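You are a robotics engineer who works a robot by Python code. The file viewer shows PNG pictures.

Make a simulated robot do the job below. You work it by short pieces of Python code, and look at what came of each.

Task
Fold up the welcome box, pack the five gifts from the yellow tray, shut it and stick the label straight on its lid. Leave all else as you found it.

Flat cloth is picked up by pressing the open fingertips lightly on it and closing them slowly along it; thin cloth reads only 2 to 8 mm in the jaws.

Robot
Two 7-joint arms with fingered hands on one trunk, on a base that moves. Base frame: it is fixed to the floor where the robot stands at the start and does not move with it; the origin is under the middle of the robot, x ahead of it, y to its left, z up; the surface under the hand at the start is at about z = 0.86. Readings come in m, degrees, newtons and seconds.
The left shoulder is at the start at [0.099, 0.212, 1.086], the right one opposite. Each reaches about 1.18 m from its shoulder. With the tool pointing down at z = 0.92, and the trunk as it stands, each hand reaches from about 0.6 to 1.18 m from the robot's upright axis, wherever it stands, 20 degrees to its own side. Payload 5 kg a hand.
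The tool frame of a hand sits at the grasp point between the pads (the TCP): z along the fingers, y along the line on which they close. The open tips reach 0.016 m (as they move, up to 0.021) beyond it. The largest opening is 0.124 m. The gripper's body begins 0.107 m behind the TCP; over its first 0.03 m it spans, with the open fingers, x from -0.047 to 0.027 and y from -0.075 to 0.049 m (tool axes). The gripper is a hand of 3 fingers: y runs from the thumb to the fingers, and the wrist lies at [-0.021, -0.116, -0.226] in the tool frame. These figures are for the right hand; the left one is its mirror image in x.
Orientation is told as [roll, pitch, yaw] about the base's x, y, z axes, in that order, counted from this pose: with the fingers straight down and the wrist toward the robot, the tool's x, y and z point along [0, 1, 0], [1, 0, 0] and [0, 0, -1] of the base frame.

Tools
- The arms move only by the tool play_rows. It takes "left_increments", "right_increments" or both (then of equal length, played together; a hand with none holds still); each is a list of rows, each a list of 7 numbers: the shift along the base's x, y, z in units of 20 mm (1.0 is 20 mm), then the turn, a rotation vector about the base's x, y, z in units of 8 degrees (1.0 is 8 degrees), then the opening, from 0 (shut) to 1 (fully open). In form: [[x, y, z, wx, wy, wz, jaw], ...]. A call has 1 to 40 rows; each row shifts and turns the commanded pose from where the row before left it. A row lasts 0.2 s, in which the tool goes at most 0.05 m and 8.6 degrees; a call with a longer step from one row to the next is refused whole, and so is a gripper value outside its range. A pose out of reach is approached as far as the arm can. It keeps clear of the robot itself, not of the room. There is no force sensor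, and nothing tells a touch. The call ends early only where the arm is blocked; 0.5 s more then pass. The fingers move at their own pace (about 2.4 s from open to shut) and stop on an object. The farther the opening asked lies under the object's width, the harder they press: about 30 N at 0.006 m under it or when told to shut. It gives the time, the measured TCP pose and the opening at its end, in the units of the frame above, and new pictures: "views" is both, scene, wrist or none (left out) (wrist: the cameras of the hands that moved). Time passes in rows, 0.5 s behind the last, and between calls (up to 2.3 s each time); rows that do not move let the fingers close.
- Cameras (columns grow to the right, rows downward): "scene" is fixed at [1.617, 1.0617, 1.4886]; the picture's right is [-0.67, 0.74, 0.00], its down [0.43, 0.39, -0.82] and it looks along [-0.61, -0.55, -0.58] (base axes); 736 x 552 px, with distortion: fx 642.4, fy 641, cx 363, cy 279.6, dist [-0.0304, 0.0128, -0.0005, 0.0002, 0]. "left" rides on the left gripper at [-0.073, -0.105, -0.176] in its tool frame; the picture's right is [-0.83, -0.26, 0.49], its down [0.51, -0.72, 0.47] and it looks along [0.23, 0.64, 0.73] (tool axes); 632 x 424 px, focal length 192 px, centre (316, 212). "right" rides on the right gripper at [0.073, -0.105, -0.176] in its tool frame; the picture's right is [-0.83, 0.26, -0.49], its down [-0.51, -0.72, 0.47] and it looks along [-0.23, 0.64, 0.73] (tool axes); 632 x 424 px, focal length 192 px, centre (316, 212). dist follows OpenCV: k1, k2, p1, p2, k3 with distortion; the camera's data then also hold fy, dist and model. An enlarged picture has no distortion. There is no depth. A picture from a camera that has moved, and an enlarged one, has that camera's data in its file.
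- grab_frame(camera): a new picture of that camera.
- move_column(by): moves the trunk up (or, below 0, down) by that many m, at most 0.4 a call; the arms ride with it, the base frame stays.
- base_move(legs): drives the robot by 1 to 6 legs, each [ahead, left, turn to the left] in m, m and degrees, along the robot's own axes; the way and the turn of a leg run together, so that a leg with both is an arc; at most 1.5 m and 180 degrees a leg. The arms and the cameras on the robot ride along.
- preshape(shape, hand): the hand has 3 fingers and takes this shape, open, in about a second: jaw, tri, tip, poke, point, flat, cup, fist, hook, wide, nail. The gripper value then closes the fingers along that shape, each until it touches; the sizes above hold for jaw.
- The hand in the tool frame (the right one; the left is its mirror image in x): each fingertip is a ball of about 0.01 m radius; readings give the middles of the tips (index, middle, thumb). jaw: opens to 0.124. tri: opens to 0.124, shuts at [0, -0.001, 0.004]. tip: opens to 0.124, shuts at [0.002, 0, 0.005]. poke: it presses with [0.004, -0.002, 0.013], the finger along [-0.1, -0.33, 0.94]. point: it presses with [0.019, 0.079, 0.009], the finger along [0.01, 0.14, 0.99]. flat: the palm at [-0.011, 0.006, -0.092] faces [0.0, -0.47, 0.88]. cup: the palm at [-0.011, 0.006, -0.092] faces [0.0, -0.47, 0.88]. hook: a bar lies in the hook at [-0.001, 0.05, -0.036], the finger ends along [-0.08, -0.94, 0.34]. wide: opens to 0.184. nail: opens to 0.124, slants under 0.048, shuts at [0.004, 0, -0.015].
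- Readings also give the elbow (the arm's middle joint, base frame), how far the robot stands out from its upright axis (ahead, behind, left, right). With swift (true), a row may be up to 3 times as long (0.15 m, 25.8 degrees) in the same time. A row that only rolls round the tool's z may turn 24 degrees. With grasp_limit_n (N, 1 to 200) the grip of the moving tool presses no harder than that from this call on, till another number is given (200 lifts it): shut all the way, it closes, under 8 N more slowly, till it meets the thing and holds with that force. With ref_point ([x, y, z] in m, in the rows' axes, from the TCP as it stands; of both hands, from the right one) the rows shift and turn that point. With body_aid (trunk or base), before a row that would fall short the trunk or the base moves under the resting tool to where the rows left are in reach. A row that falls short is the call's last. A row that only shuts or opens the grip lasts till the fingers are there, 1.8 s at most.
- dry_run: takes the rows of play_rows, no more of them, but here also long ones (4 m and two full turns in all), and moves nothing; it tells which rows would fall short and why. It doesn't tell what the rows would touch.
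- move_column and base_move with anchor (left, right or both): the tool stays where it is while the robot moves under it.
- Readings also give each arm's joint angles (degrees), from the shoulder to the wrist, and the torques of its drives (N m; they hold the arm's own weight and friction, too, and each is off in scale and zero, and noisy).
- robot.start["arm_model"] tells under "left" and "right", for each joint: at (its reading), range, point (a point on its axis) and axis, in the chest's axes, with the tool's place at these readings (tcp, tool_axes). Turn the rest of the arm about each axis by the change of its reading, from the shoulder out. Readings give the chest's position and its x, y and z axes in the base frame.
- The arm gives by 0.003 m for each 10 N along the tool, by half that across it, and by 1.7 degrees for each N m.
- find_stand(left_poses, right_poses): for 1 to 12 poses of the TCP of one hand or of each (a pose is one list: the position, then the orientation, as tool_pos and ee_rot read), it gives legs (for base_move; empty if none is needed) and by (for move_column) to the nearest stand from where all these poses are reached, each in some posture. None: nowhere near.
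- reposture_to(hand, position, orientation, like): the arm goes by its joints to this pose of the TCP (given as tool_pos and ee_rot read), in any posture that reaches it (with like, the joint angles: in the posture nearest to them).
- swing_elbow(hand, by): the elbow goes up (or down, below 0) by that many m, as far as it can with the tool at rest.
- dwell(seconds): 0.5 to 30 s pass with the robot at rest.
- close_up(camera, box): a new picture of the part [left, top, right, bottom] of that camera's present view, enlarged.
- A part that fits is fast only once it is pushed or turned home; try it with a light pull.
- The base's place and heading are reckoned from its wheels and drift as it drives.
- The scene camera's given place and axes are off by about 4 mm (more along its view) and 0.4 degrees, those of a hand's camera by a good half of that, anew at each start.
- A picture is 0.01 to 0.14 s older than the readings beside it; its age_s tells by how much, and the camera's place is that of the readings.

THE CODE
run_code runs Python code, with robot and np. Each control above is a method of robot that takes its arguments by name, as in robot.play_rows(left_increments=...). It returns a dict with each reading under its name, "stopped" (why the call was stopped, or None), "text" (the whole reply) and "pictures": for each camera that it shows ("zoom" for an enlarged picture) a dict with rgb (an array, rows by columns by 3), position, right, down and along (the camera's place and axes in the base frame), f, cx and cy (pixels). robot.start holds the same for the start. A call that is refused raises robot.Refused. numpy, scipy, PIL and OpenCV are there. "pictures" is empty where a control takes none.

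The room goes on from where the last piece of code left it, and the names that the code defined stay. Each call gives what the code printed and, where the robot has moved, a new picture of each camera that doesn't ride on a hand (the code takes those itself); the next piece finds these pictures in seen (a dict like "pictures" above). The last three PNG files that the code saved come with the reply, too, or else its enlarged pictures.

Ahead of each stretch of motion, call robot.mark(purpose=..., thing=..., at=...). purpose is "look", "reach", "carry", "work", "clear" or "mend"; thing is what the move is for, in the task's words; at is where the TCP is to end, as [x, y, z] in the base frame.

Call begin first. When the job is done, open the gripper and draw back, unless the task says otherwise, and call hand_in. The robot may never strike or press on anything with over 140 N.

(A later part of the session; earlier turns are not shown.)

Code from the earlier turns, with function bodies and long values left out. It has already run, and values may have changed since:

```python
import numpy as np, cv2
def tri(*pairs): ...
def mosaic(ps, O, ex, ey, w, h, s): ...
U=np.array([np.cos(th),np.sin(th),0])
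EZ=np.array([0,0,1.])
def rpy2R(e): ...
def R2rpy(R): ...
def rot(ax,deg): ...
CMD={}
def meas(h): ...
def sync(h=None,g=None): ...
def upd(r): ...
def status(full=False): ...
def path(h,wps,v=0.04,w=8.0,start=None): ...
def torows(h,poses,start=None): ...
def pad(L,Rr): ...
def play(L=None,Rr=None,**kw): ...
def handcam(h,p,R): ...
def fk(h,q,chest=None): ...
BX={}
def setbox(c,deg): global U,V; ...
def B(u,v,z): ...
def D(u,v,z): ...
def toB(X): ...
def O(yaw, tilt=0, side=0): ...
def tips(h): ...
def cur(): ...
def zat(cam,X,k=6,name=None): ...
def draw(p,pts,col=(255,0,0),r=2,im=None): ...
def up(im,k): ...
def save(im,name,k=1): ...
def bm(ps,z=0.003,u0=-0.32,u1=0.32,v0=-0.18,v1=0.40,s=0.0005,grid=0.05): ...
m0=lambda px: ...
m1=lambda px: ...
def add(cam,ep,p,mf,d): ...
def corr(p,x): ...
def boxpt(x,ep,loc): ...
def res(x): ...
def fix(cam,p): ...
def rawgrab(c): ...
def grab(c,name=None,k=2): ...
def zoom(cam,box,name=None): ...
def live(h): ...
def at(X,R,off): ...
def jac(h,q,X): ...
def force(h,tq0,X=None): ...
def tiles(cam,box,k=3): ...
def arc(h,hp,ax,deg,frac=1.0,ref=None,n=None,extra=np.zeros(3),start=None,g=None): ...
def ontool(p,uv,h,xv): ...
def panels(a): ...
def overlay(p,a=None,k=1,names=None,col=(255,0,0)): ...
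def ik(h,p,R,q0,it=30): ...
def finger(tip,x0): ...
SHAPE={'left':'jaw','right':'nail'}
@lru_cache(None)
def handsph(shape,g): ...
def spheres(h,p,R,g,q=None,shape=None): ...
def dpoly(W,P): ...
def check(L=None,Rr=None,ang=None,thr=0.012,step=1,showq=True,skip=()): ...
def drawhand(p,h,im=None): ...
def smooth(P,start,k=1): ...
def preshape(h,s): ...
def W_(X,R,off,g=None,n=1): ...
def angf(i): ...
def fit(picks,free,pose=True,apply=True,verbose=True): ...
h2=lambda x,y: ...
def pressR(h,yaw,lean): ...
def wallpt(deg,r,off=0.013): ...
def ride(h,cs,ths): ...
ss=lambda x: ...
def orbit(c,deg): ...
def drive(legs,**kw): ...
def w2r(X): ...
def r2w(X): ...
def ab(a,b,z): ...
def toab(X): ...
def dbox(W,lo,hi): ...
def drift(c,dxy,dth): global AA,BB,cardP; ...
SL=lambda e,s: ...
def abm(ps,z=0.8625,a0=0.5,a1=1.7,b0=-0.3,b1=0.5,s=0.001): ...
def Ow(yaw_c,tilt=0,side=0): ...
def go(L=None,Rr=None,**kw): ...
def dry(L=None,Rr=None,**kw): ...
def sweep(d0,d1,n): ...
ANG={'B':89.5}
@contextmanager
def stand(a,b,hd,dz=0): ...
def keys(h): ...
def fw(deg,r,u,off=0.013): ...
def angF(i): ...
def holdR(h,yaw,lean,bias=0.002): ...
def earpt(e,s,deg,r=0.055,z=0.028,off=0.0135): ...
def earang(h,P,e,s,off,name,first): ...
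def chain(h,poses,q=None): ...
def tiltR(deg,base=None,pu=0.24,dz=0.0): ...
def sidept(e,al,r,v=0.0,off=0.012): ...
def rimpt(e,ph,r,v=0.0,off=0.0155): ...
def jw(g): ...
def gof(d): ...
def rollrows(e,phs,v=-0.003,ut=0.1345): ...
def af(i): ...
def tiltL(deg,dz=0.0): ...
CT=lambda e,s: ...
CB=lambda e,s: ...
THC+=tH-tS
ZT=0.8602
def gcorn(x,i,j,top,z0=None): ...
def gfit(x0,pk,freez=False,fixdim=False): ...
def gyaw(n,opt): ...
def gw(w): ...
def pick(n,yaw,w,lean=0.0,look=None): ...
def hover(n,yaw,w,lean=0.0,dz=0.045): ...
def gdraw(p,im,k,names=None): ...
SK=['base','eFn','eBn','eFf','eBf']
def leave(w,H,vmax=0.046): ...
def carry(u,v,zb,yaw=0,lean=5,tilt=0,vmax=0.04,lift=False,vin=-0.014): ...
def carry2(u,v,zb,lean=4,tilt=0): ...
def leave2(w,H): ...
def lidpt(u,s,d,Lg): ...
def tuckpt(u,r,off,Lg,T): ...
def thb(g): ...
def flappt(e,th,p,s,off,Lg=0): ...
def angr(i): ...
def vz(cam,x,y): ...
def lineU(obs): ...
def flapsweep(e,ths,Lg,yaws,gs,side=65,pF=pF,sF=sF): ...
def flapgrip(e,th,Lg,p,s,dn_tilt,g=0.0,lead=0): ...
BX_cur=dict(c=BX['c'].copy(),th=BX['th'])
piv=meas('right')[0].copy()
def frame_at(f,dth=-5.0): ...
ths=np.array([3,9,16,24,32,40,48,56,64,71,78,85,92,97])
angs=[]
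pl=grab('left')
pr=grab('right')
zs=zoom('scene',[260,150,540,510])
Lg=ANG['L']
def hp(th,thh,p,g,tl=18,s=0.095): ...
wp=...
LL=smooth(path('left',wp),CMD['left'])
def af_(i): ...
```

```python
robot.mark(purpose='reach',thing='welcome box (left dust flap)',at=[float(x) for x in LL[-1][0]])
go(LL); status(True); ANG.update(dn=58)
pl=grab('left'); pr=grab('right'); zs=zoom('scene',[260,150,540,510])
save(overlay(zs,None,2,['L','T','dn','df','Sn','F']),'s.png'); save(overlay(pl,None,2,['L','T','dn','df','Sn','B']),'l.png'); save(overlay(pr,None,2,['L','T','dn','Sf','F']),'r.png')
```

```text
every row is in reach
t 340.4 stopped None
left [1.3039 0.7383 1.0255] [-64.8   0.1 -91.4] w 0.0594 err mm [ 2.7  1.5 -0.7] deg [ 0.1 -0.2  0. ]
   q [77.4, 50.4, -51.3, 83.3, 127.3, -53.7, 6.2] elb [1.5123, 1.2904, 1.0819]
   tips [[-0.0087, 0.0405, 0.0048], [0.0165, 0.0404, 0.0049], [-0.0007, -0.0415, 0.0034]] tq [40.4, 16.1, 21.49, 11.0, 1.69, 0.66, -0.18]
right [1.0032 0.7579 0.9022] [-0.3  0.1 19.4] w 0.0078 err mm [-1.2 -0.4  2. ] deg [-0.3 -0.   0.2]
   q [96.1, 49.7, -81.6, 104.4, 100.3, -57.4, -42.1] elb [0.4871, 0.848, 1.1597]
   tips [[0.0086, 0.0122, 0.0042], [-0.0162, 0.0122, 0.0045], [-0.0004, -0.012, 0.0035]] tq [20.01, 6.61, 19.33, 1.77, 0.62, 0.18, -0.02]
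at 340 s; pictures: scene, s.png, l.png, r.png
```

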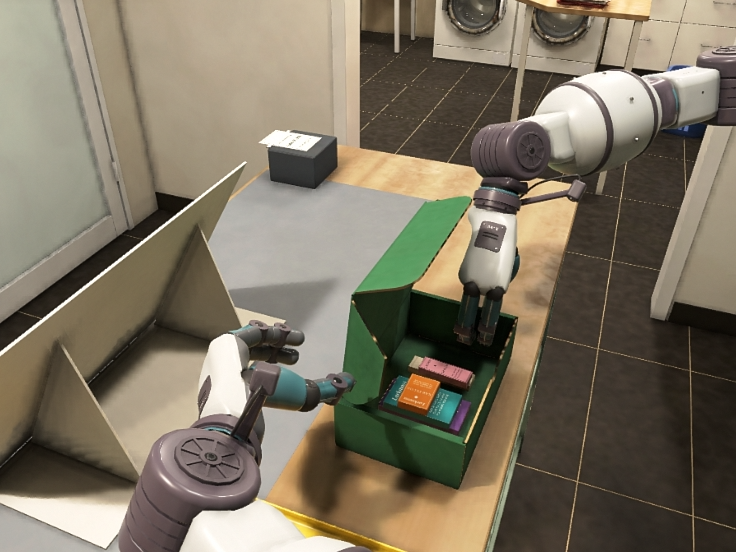

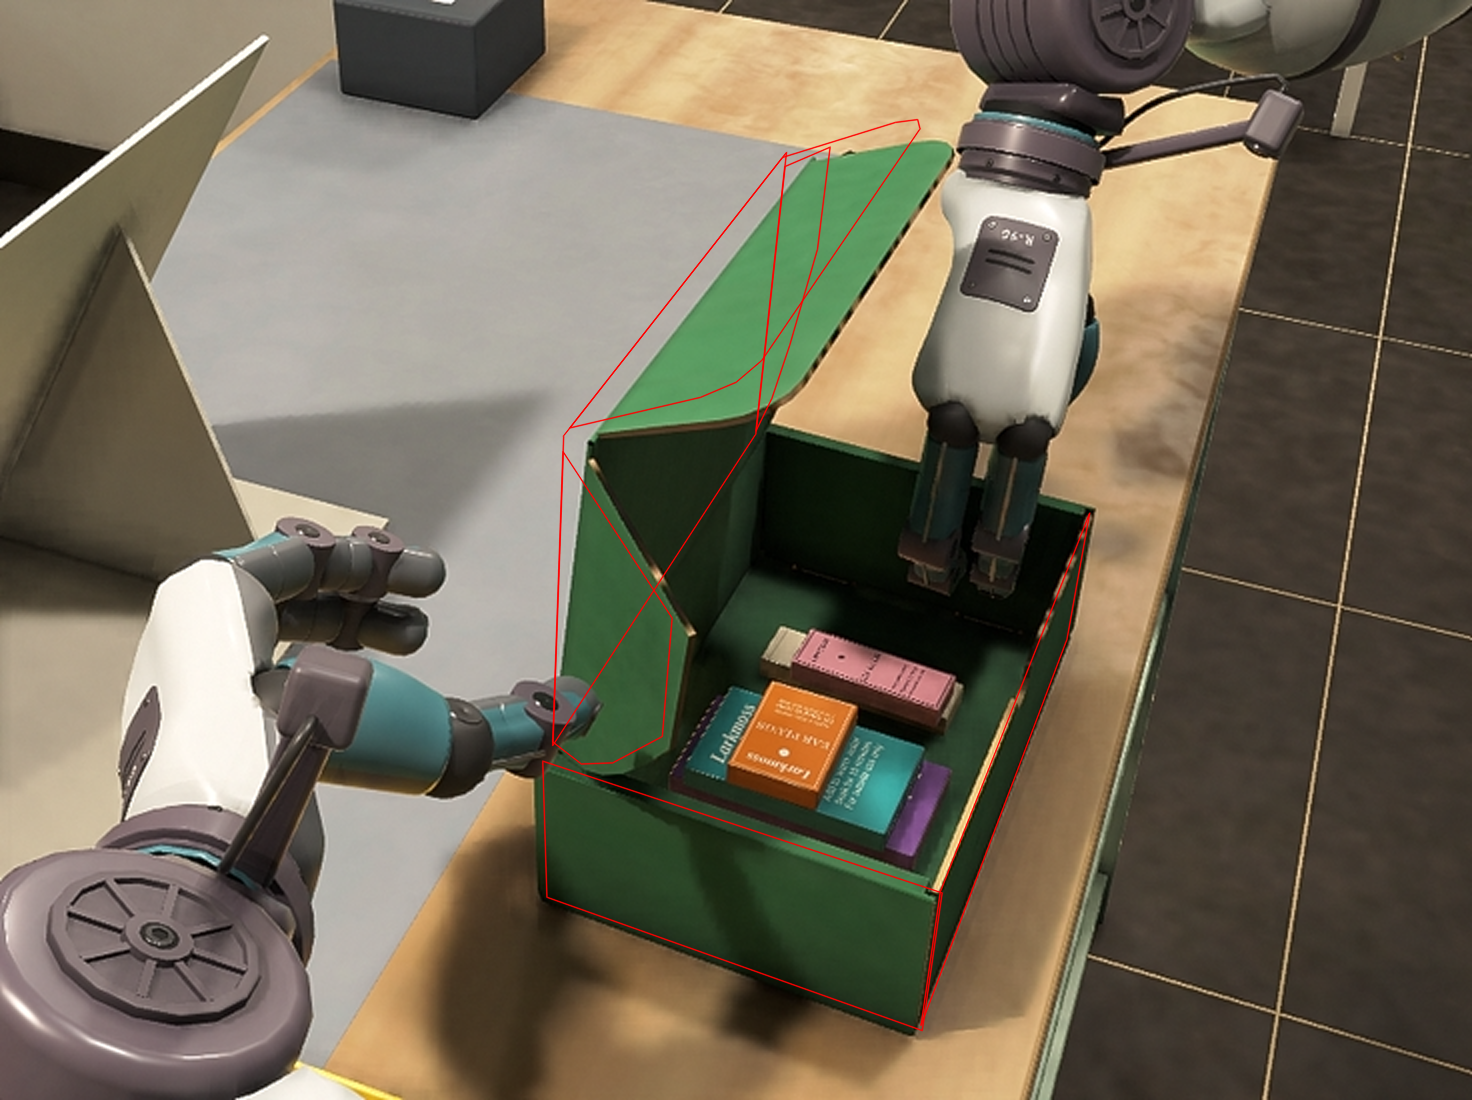

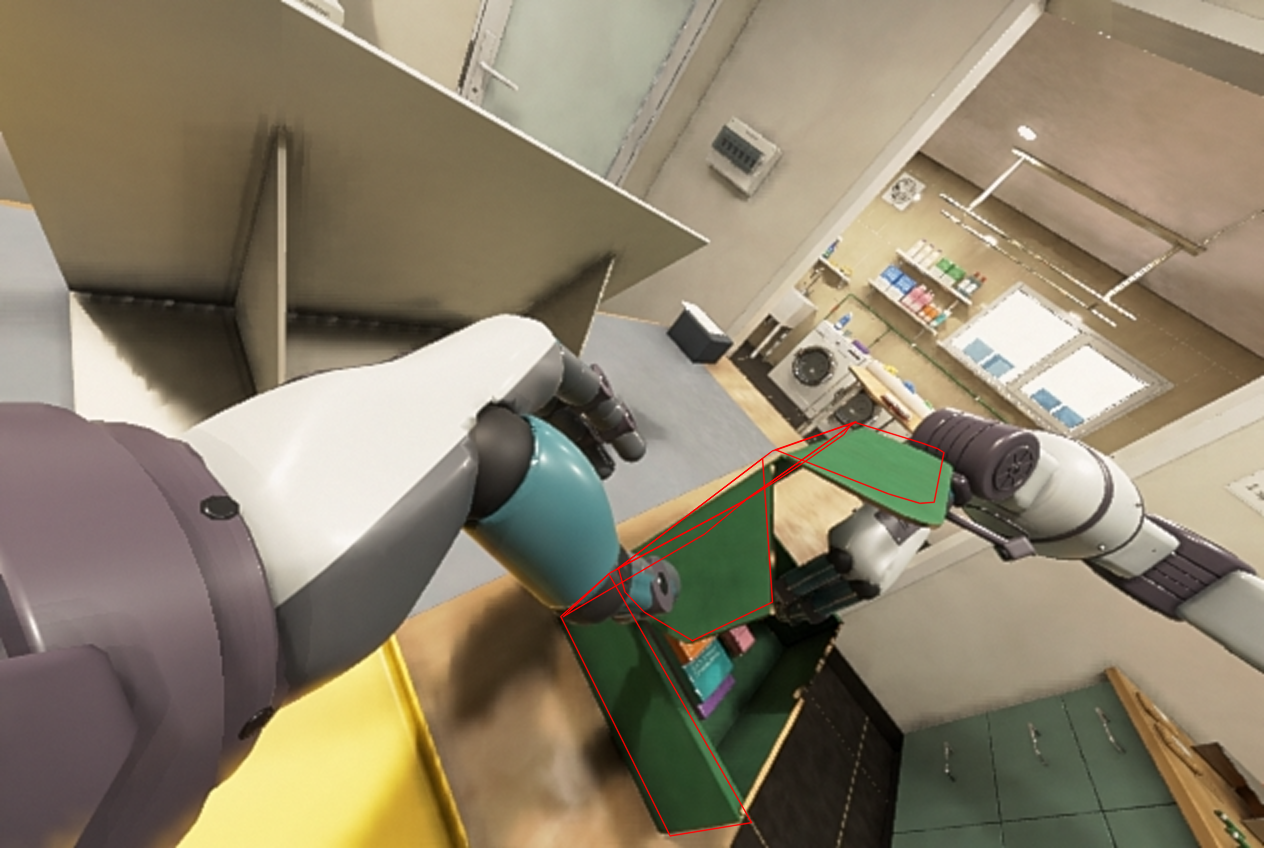

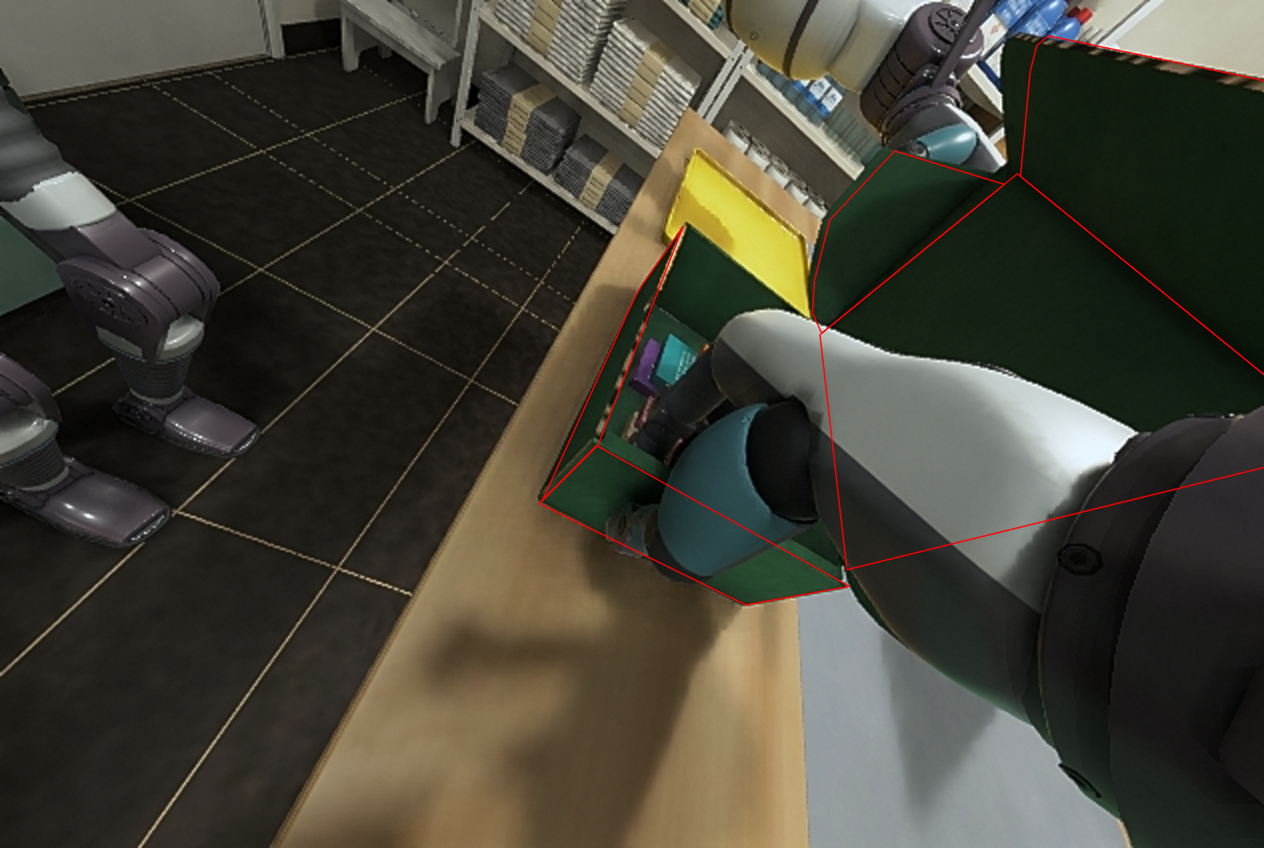

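```python
fit([(zs,CB(-1,-1),0,h2(917,1035)),(zs,CT(-1,-1),0,h2(935,895)),(zs,CB(-1,1),0,h2(542,900)),(zs,'L',3,h2(592,443)),(zs,'L',2,h2(814,160)),(zs,'dn',4,h2(692,633)),
     (pr,CB(1,-1),0,h2(541,500)),(pr,CT(-1,-1),0,h2(686,224)),(pr,CB(1,1),0,h2(745,603)),(pr,'L',3,h2(1002,170)),(pr,'dn',4,h2(888,146)),(pl,'L',3,h2(778,460)),(pl,'dn',4,h2(776,612))],['L','dn'])
def overfold(e,Lg,th0,th1,Lend,p=0.053,s=0.085,uf=0.083,side=65,gstart=0.5):
    out=[];angs=[]
    ths=list(np.arange(th0,100,9.))+list(np.linspace(100,th1,6))
    for t in ths:
        Li=np.interp(t,[th0,80,100],[Lg,Lg+2,Lend]); X=flappt(e,t,p,s,0.012,Li)-U*e*0.002
        Fp=lidpt(e*uf,s,-0.0125,Lend)
        X100=flappt(e,max(t,100),p,s,0.012,Lend)-U*e*0.002; d=toB(Fp)-toB(X100)
        yaw=np.degrees(np.arctan2(d[1],d[0])); g=(np.hypot(d[0],d[1])/2-0.0105)/0.0615
        if t<100:
            f=(t-th0)/(100-th0); g=gstart+(g-gstart)*f; yaw=(90+e*22)+(yaw-(90+e*22))*f
        R=O(yaw,0,e*side); out.append([at(X,R,thb(g)),R,g]); angs.append((round(t),round(Li,1),round(yaw),round(g,2)))
    return out,angs
LL,aa=overfold(-1,ANG['L'],58,136,6); print(aa)
LL=path('left',[tuple(x) for x in LL]); print(len(LL))
check(LL,None,lambda i:dict(ANG,dn=aa[min(i,len(aa)-1)][0],L=aa[min(i,len(aa)-1)][1]),thr=0.012,skip=SK+['Sf','If']); dry(LL)
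```

```text
dxy,dth [ 1.  -0.1 -0.6] {'L': 7.3, 'dn': 59.3} res mm [-1.1  1.7 -0.2  0.2 -0.6  1.  -2.9 -0.  -2.5 -0.7 -1.  -0.6 -2.9  2.2  0.7 -3.2 -2.   2.8  3.7 -2.4 -3.7  3.5  1.4  1.5 -0.6  2.4]
[(58, np.float64(7.3), 68, np.float64(0.5)), (67, np.float64(8.1), 68, np.float64(0.48)), (76, np.float64(8.9), 67, np.float64(0.47)), (85, np.float64(8.5), 67, np.float64(0.45)), (94, np.float64(7.0), 66, np.float64(0.43)), (100, np.float64(6.0), 66, np.float64(0.42)), (107, np.float64(6.0), 71, np.float64(0.4)), (114, np.float64(6.0), 76, np.float64(0.38)), (122, np.float64(6.0), 82, np.float64(0.35)), (129, np.float64(6.0), 87, np.float64(0.33)), (136, np.float64(6.0), 93, np.float64(0.3))]
11
('left', 'dn') rows 0-10 min -1 mm at 0 th2 ['th2']
('left', 'L') rows 2-10 min -2 mm at 10 mid3 ['idx3', 'mid3']
left 11 q [ 76.  59. -62. 110.  76. -21.  68.] elbowB [-0.5814 -0.4071  0.243 ]
every row is in reach
at 340 s; pictures: scene
```

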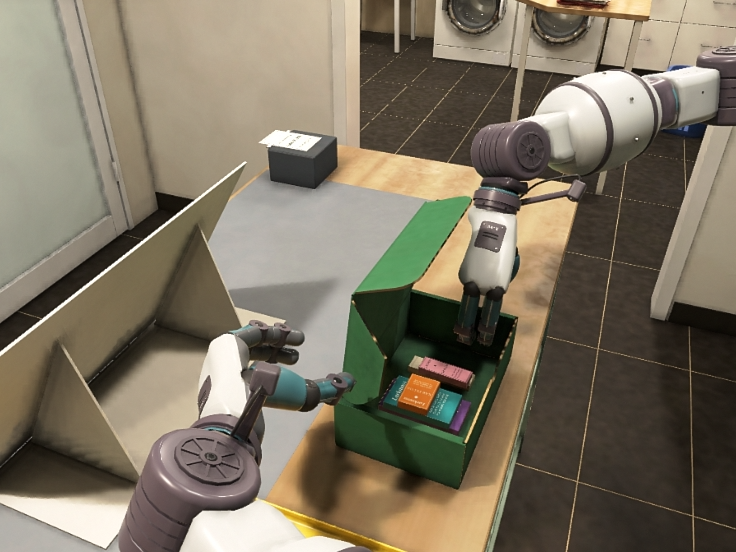

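```python
robot.mark(purpose='work',thing='welcome box (left dust flap)',at=[float(x) for x in LL[-1][0]])
go(LL); status(True); ANG.update(dn=136,L=6)
pl=grab('left'); pr=grab('right'); zs=zoom('scene',[260,150,540,510])
save(overlay(zs,None,2,['L','T','dn','df','Sn','F']),'s.png'); save(overlay(pl,None,2,['L','T','dn','df','Sn','B']),'l.png'); save(overlay(pr,None,2,['L','T','dn','Sf','F']),'r.png')
```

```text
every row is in reach
t 343.3 stopped None
left [1.2294 0.7439 1.0204] [-65.    0.2 -67.4] w 0.0392 err mm [ 4.5  0.3 -2.4] deg [ 0.2  0.1 -0.2]
   q [84.4, 60.6, -71.4, 109.4, 78.8, -16.6, 68.4] elb [1.5452, 1.3403, 1.1358]
   tips [[-0.0079, 0.0276, 0.0053], [0.0159, 0.0306, 0.0049], [0.0007, -0.0282, 0.0036]] tq [34.63, 10.7, 22.63, 10.86, 0.58, 1.65, -0.27]
right [1.0029 0.7576 0.9021] [-0.2 -0.1 19.2] w 0.0077 err mm [-1.5 -0.7  1.9] deg [-0.2 -0.2 -0. ]
   q [96.4, 49.8, -81.4, 104.6, 100.3, -57.6, -41.7] elb [0.4823, 0.8466, 1.1563]
   tips [[0.0086, 0.0122, 0.0042], [-0.0144, 0.0123, 0.0041], [-0.0004, -0.012, 0.0035]] tq [20.44, 6.52, 18.98, 2.33, 0.49, 0.18, -0.22]
at 343 s; pictures: scene, s.png, l.png, r.png
```

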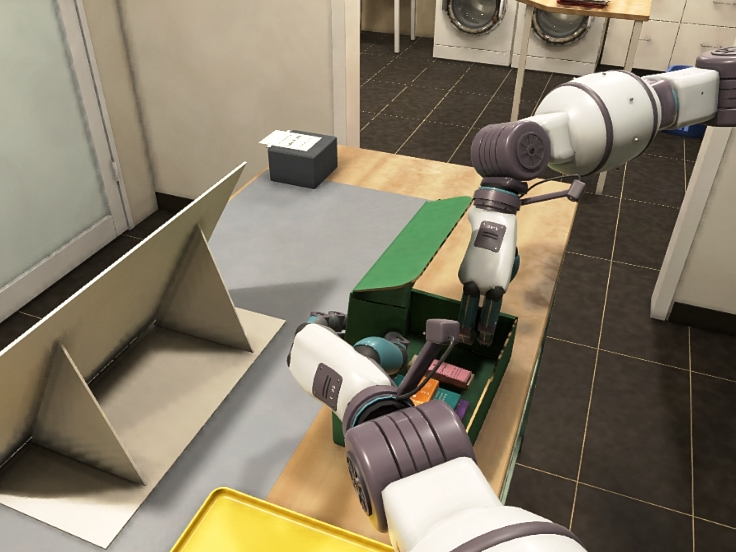

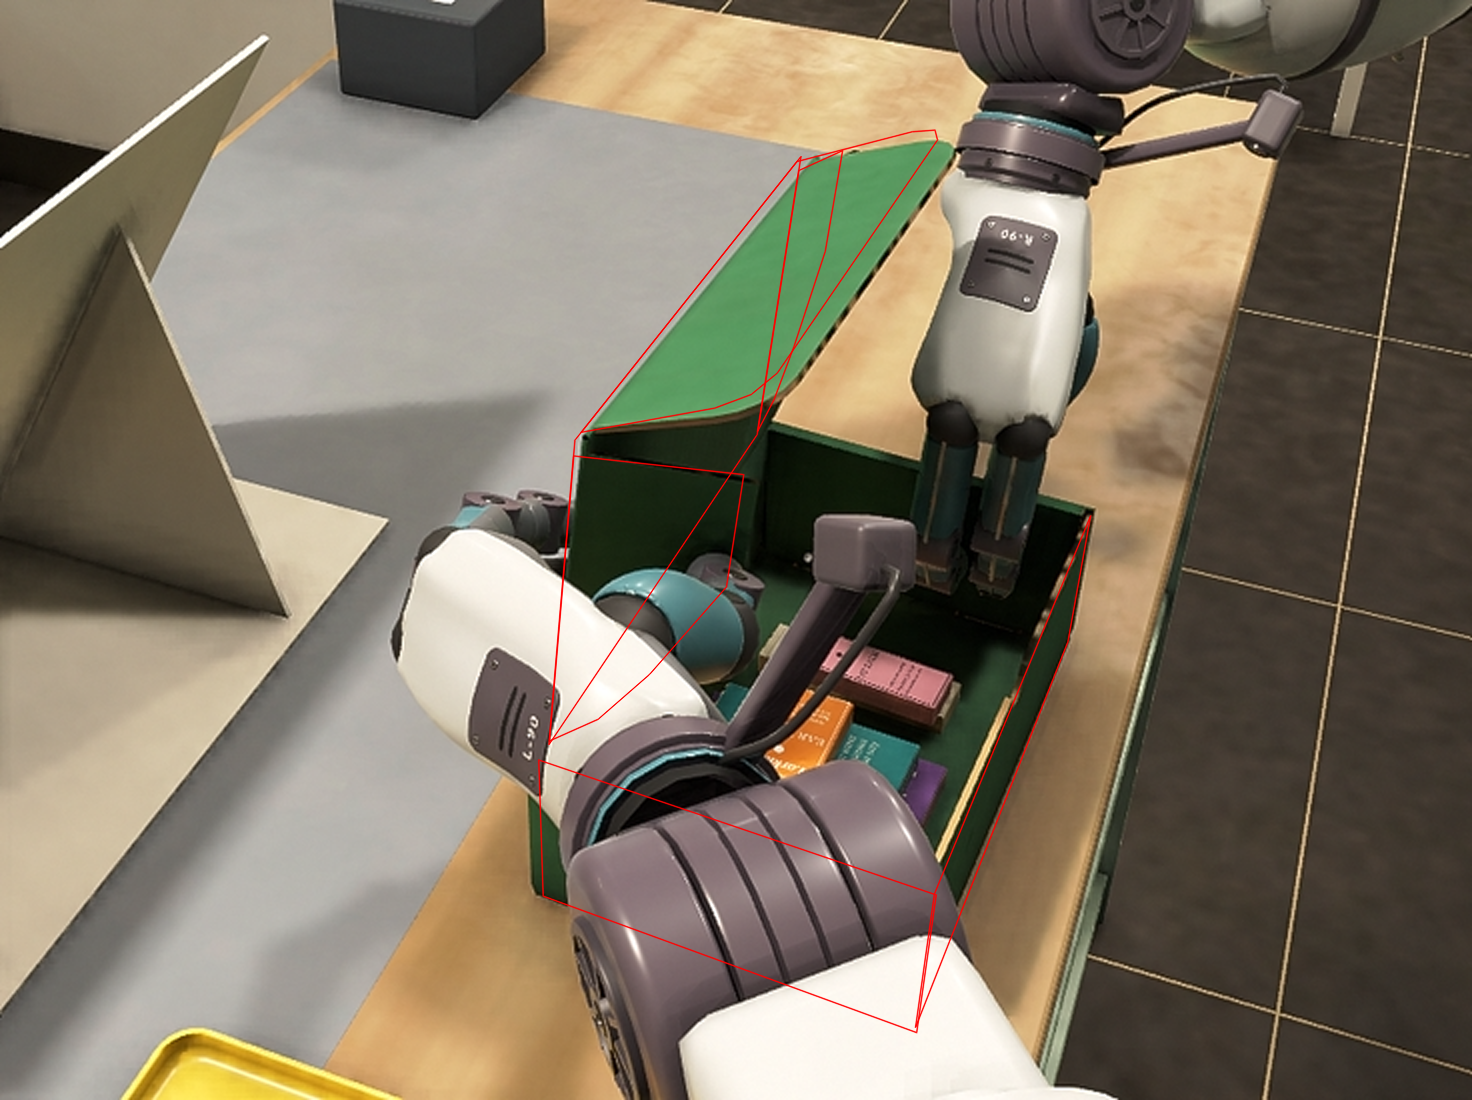

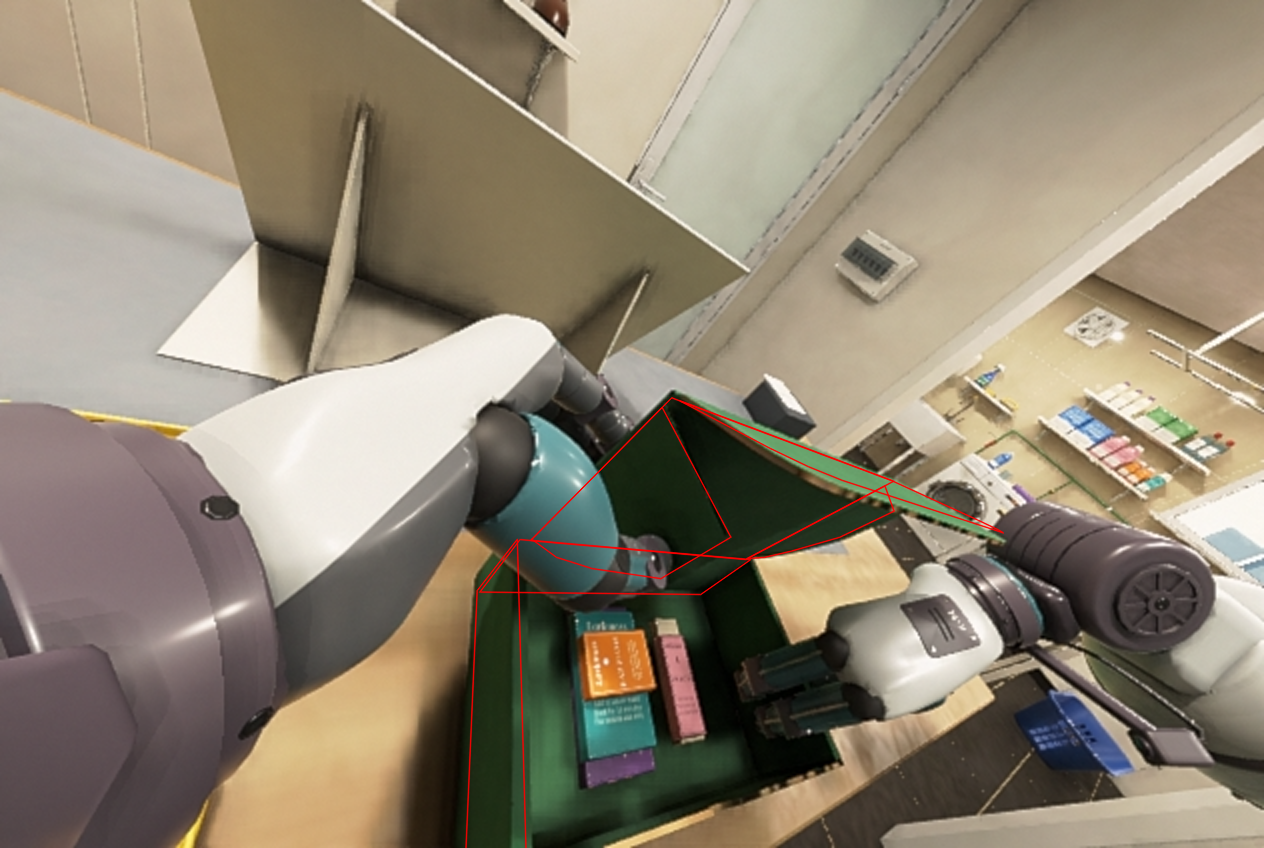

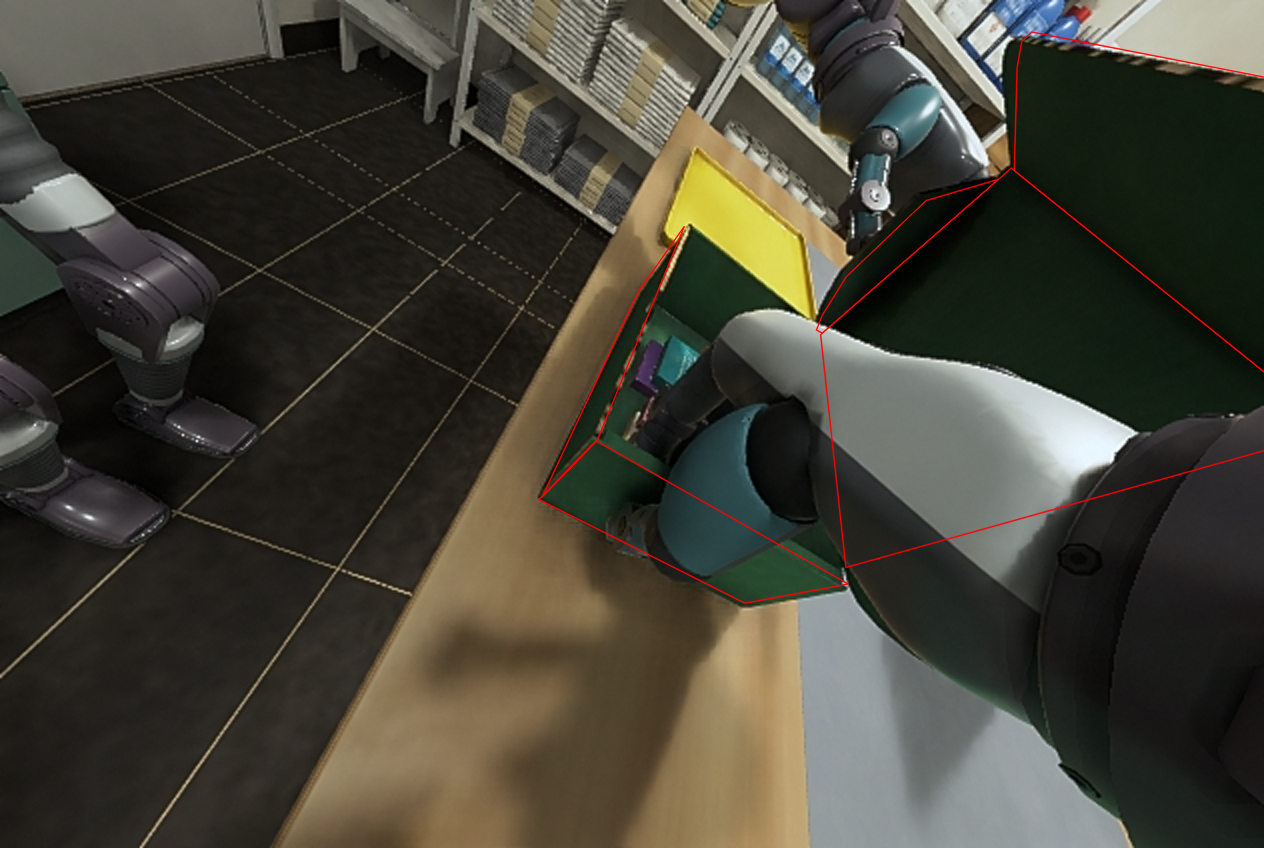

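```python
LL=smooth(path('left',[W_(flappt(-1,112,0.055,0.085,0.012,7),O(85,0,-65),thb(0.5),0.5,2),W_(flappt(-1,88,0.06,0.08,0.02,7),O(85,0,-66),thb(0.7),0.7,2),(B(-0.165,0.055,0.135),O(88,0,-67),0.9,2)]),CMD['left'])
check(LL,None,lambda i:dict(ANG,dn=[124,112,100,96,96,96,96][i],L=8),thr=0.012,skip=SK+['Sf','If'])
robot.mark(purpose='clear',thing='welcome box (left dust flap)',at=[float(x) for x in LL[-1][0]])
go(LL); ANG.update(dn=96,L=8)
pl=grab('left'); pr=grab('right'); zs=zoom('scene',[260,150,540,510])
save(overlay(zs,None,2,['L','T','dn','df','Sn','F']),'s.png'); save(overlay(pl,None,2,['L','T','dn','df','Sn','B']),'l.png')
```

```text
('left', 'L') rows 0-0 min 7 mm at 0 mid3 ['mid3']
('left', 'dn') rows 0-2 min 0 mm at 0 th2 ['th2']
left 6 q [ 77.  64. -65. 101. 128. -21.  17.] elbowB [-0.6035 -0.4336  0.2641]
every row is in reach
at 345 s; pictures: scene, s.png, l.png
```

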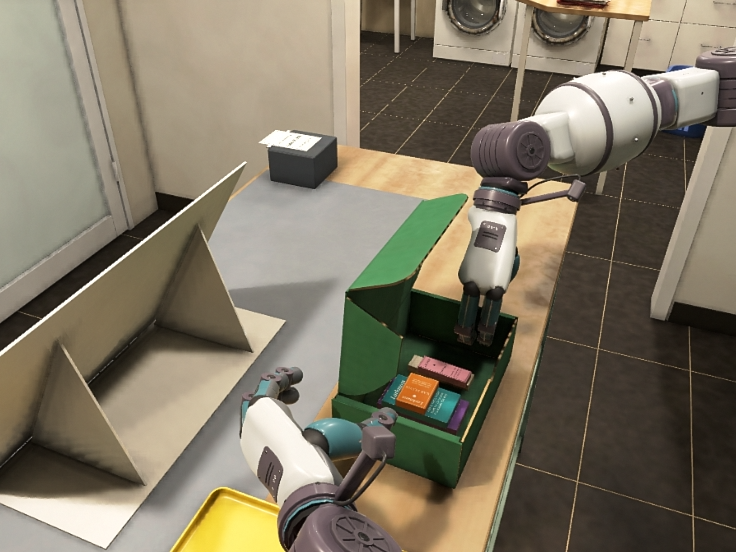

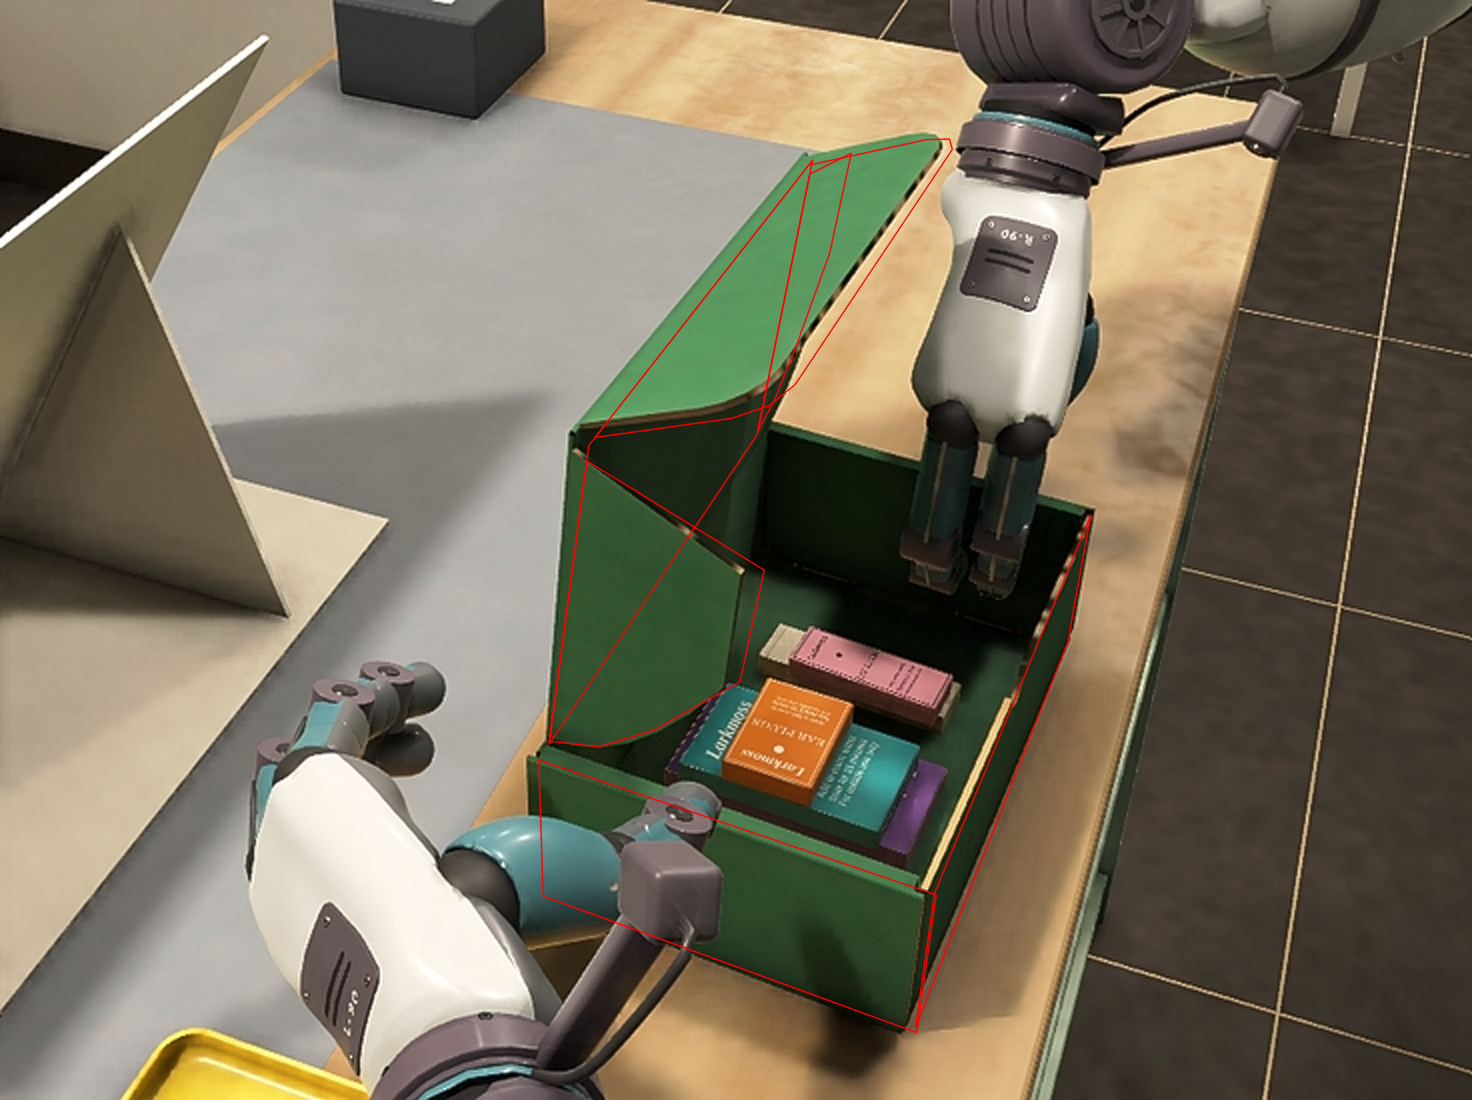

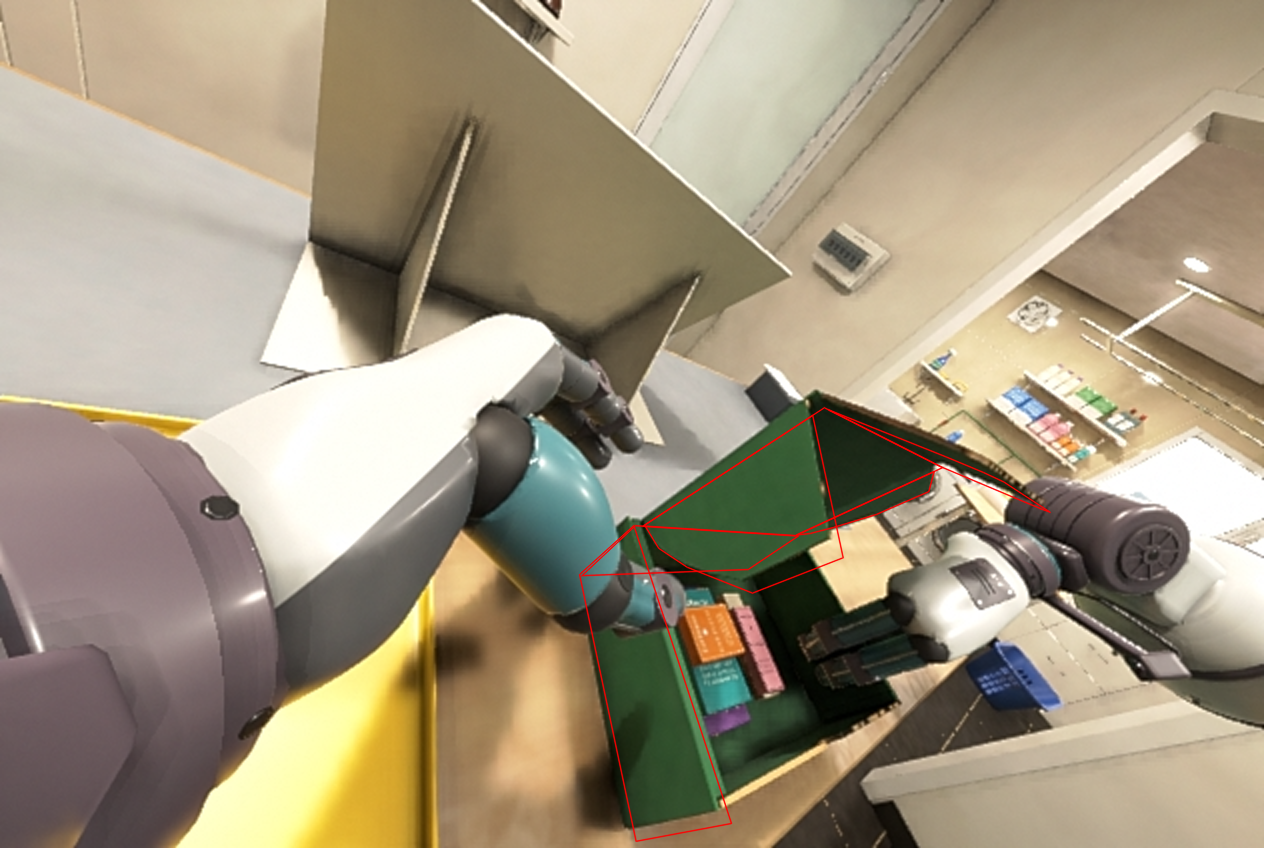

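```python
fit([(zs,CB(-1,-1),0,h2(905,1033)),(zs,CT(-1,-1),0,h2(922,893)),(zs,CT(-1,1),0,h2(529,760)),(zs,'L',3,h2(572,436)),(zs,'L',2,h2(805,155)),(zs,'dn',4,h2(742,571)),(zs,CT(1,-1),0,h2(1093,510)),
     (pl,'L',3,h2(812,398)),(pl,'dn',4,h2(831,535)),(pl,CB(-1,-1),0,h2(626,827)),(pl,CT(-1,-1),0,h2(718,809))],['L','dn'])
zl=zoom('left',[290,185,450,320]); save(overlay(zl,None,2,['L','dn','Sn','In','B']),'l.png')
z2=zoom('scene',[320,290,420,420]); save(overlay(z2,None,2,['dn']),'s.png')
a=tri([zl,z2],[np.array([0,0]),np.array([0,0])]) if False else None
```

```text
dxy,dth [ 1.1 -2.8 -1.1] {'L': 6.7, 'dn': 91.4} res mm [-2.2  1.7 -1.3  0.3 -1.5 -2.6 -1.6 -0.1 -0.5  0.3 -1.3 -0.6  0.3 -1.8  2.1 -1.1  0.1  3.   0.2  2.3  2.6  0.5]
at 346 s; pictures: l.png, s.png
```

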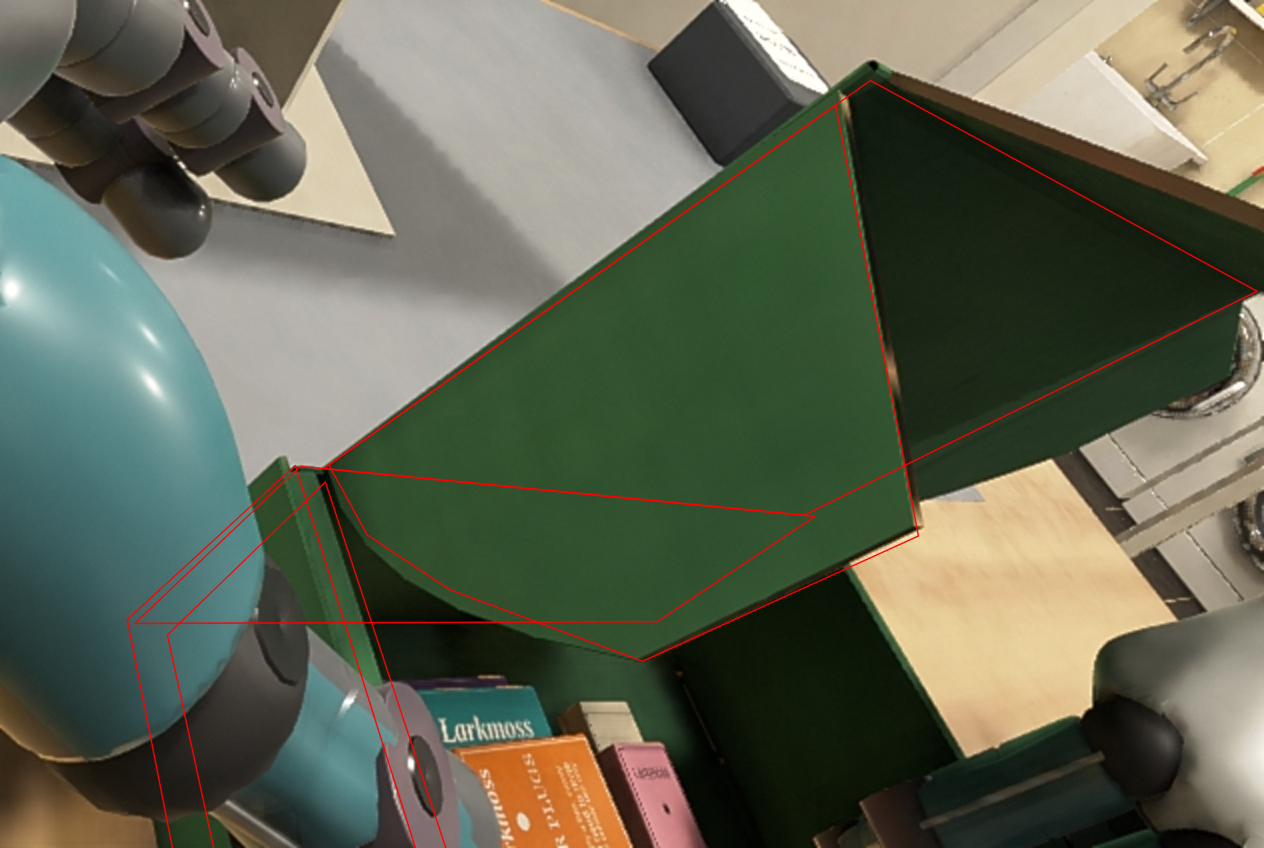

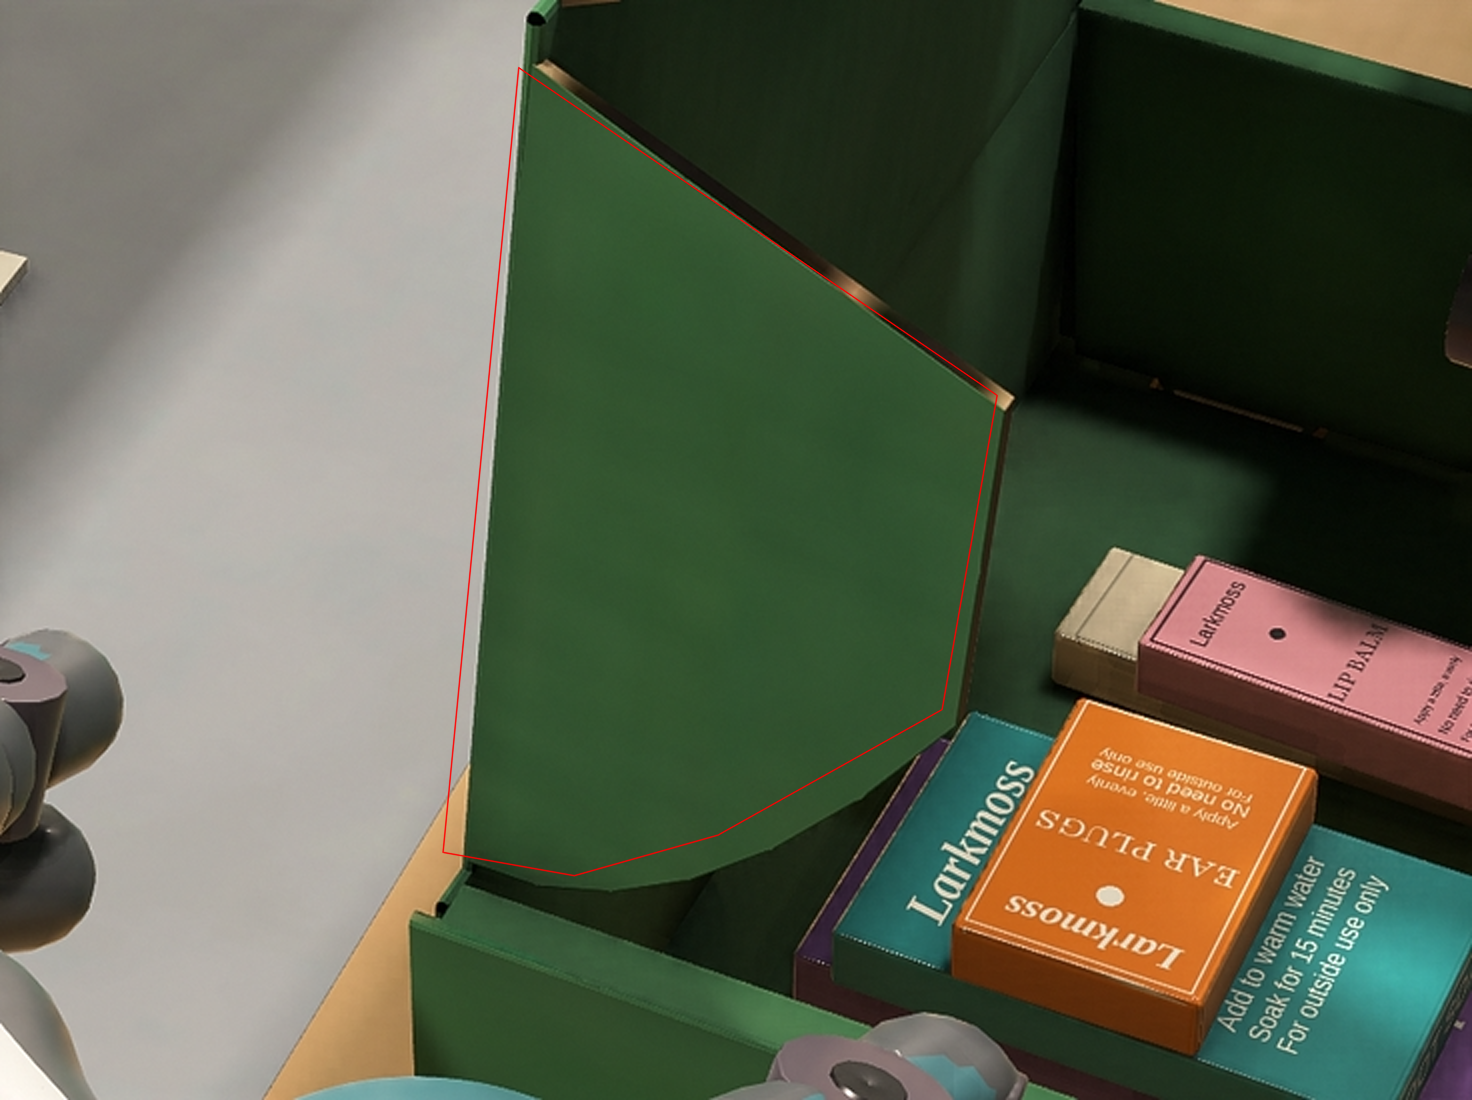

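```python
X1,e1=tri((zl,h2(843,95)),(z2,h2(543,66))); X2,e2=tri((zl,h2(920,525)),(z2,h2(1008,402))); X3,e3=tri((zl,h2(322,474)),(z2,h2(470,872)))
print(toB(X1),e1,toB(X2),e2,toB(X3),e3)
d=toB(X2)-toB(X1); print('theta',90+np.degrees(np.arctan2(d[0],-d[1])))
Rh=O(90,0,-68)
pre=B(-0.15,0.0,0.064); hold=B(-0.092,0.0,0.040)
L1=path('left',[(pre,Rh,1.0)])
SHAPE['left']='wide'; L2=path('left',[(hold,Rh,1.0)],start=L1[-1],v=0.025)
check(L1[-1:]+L2,None,thr=0.02,skip=SK+['Sf','If']); SHAPE['left']='jaw'
check(L1,None,thr=0.012,skip=SK+['Sf','If']); dry(L1+L2); print(toab(B(-.1235,0,0)),BX['th']-THC)
```

```text
[-0.115   0.0623  0.2298] [0.0017, 0.0017] [-0.1129 -0.0008  0.198 ] [0.0015, 0.0015] [-0.1217  0.0715  0.0911] [0.0012, 0.0012]
theta 91.89434778642404
('right', 'F') rows 0-3 min 19 mm at 0 idx1 ['idx1']
('right', 'Rf') rows 0-3 min 14 mm at 0 th1 ['th1']
('left', 'F') rows 2-3 min 8 mm at 3 th1 ['th1', 'th2']
('left', 'B') rows 2-3 min 11 mm at 3 idx3 ['idx3']
('left', 'Sn') rows 2-3 min 6 mm at 3 th1 ['idx3', 'th1']
('left', 'In') rows 2-3 min 15 mm at 3 th1 ['idx3', 'th1']
('left', 'Rn') rows 3-3 min 19 mm at 3 th1 ['th1']
left 4 q [ 68.  60. -67. 106. 117. -10.  20.] elbowB [-0.5752 -0.454   0.2099]
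('left', 'Sn') rows 2-2 min 11 mm at 2 idx3 ['idx3']
left 3 q [ 64.  64. -59. 105. 128. -16.  10.] elbowB [-0.5936 -0.4845  0.2237]
every row is in reach
[1.4023 0.2847 0.8602] -3.5911160434954468
at 346 s; pictures: scene
```

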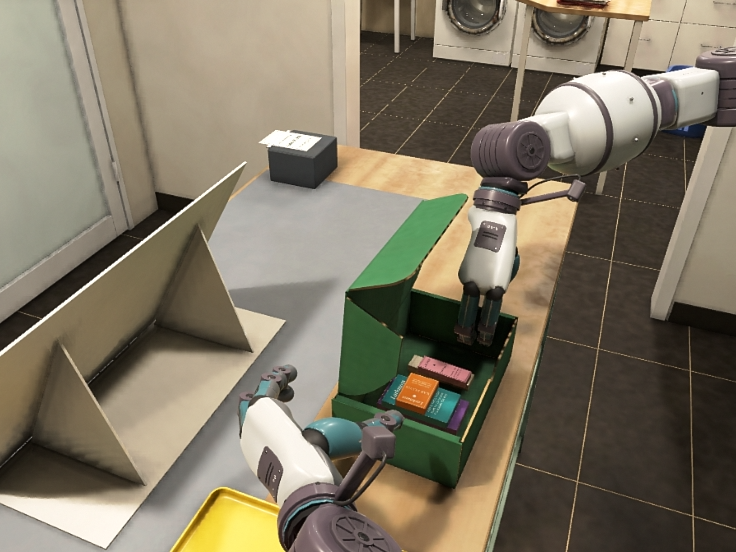

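```python
ANG.update(dn=92)
pre=B(-0.155,0.0,0.066)
L1=smooth(path('left',[(B(-0.168,0.02,0.095),Rh,1.0),(pre,Rh,1.0)]),CMD['left'])
robot.mark(purpose='reach',thing='welcome box (hold its left end)',at=[float(x) for x in hold])
go(L1); preshape('left','wide'); status()
pl=grab('left'); zs=zoom('scene',[240,190,540,552])
save(overlay(zs,None,2,['Sn','F']),'s.png'); save(overlay(pl,None,2,['Sn','B','F']),'l.png'); print(toB(tips('left')))
```

```text
every row is in reach
left wide [[-0.0091, 0.0998, -0.0181], [0.0159, 0.0997, -0.0173], [-0.0016, -0.102, -0.0178]] 0.1821
t 347.5 stopped None
left [1.2774 0.811  0.924 ] [-68.2   0.2 -71.4] w 0.1821 err mm [ 2.5 -1.9 -2.2] deg [ 0.1  0.3 -0.3]
   q [62.1, 63.1, -56.4, 104.3, 127.3, -18.0, 10.4] elb [1.5307, 1.4131, 1.077]
right [1.0027 0.7577 0.9021] [-0.1 -0.1 19.4] w 0.0077 err mm [-1.7 -0.6  1.9] deg [-0.1 -0.1  0.2]
   q [96.4, 49.8, -81.4, 104.6, 100.3, -57.5, -41.8] elb [0.484, 0.8481, 1.1604]
[[-0.1697  0.1025  0.0786]
 [-0.1782  0.1023  0.0551]
 [-0.1731 -0.0993  0.0723]]
at 347 s; pictures: scene, s.png, l.png
```

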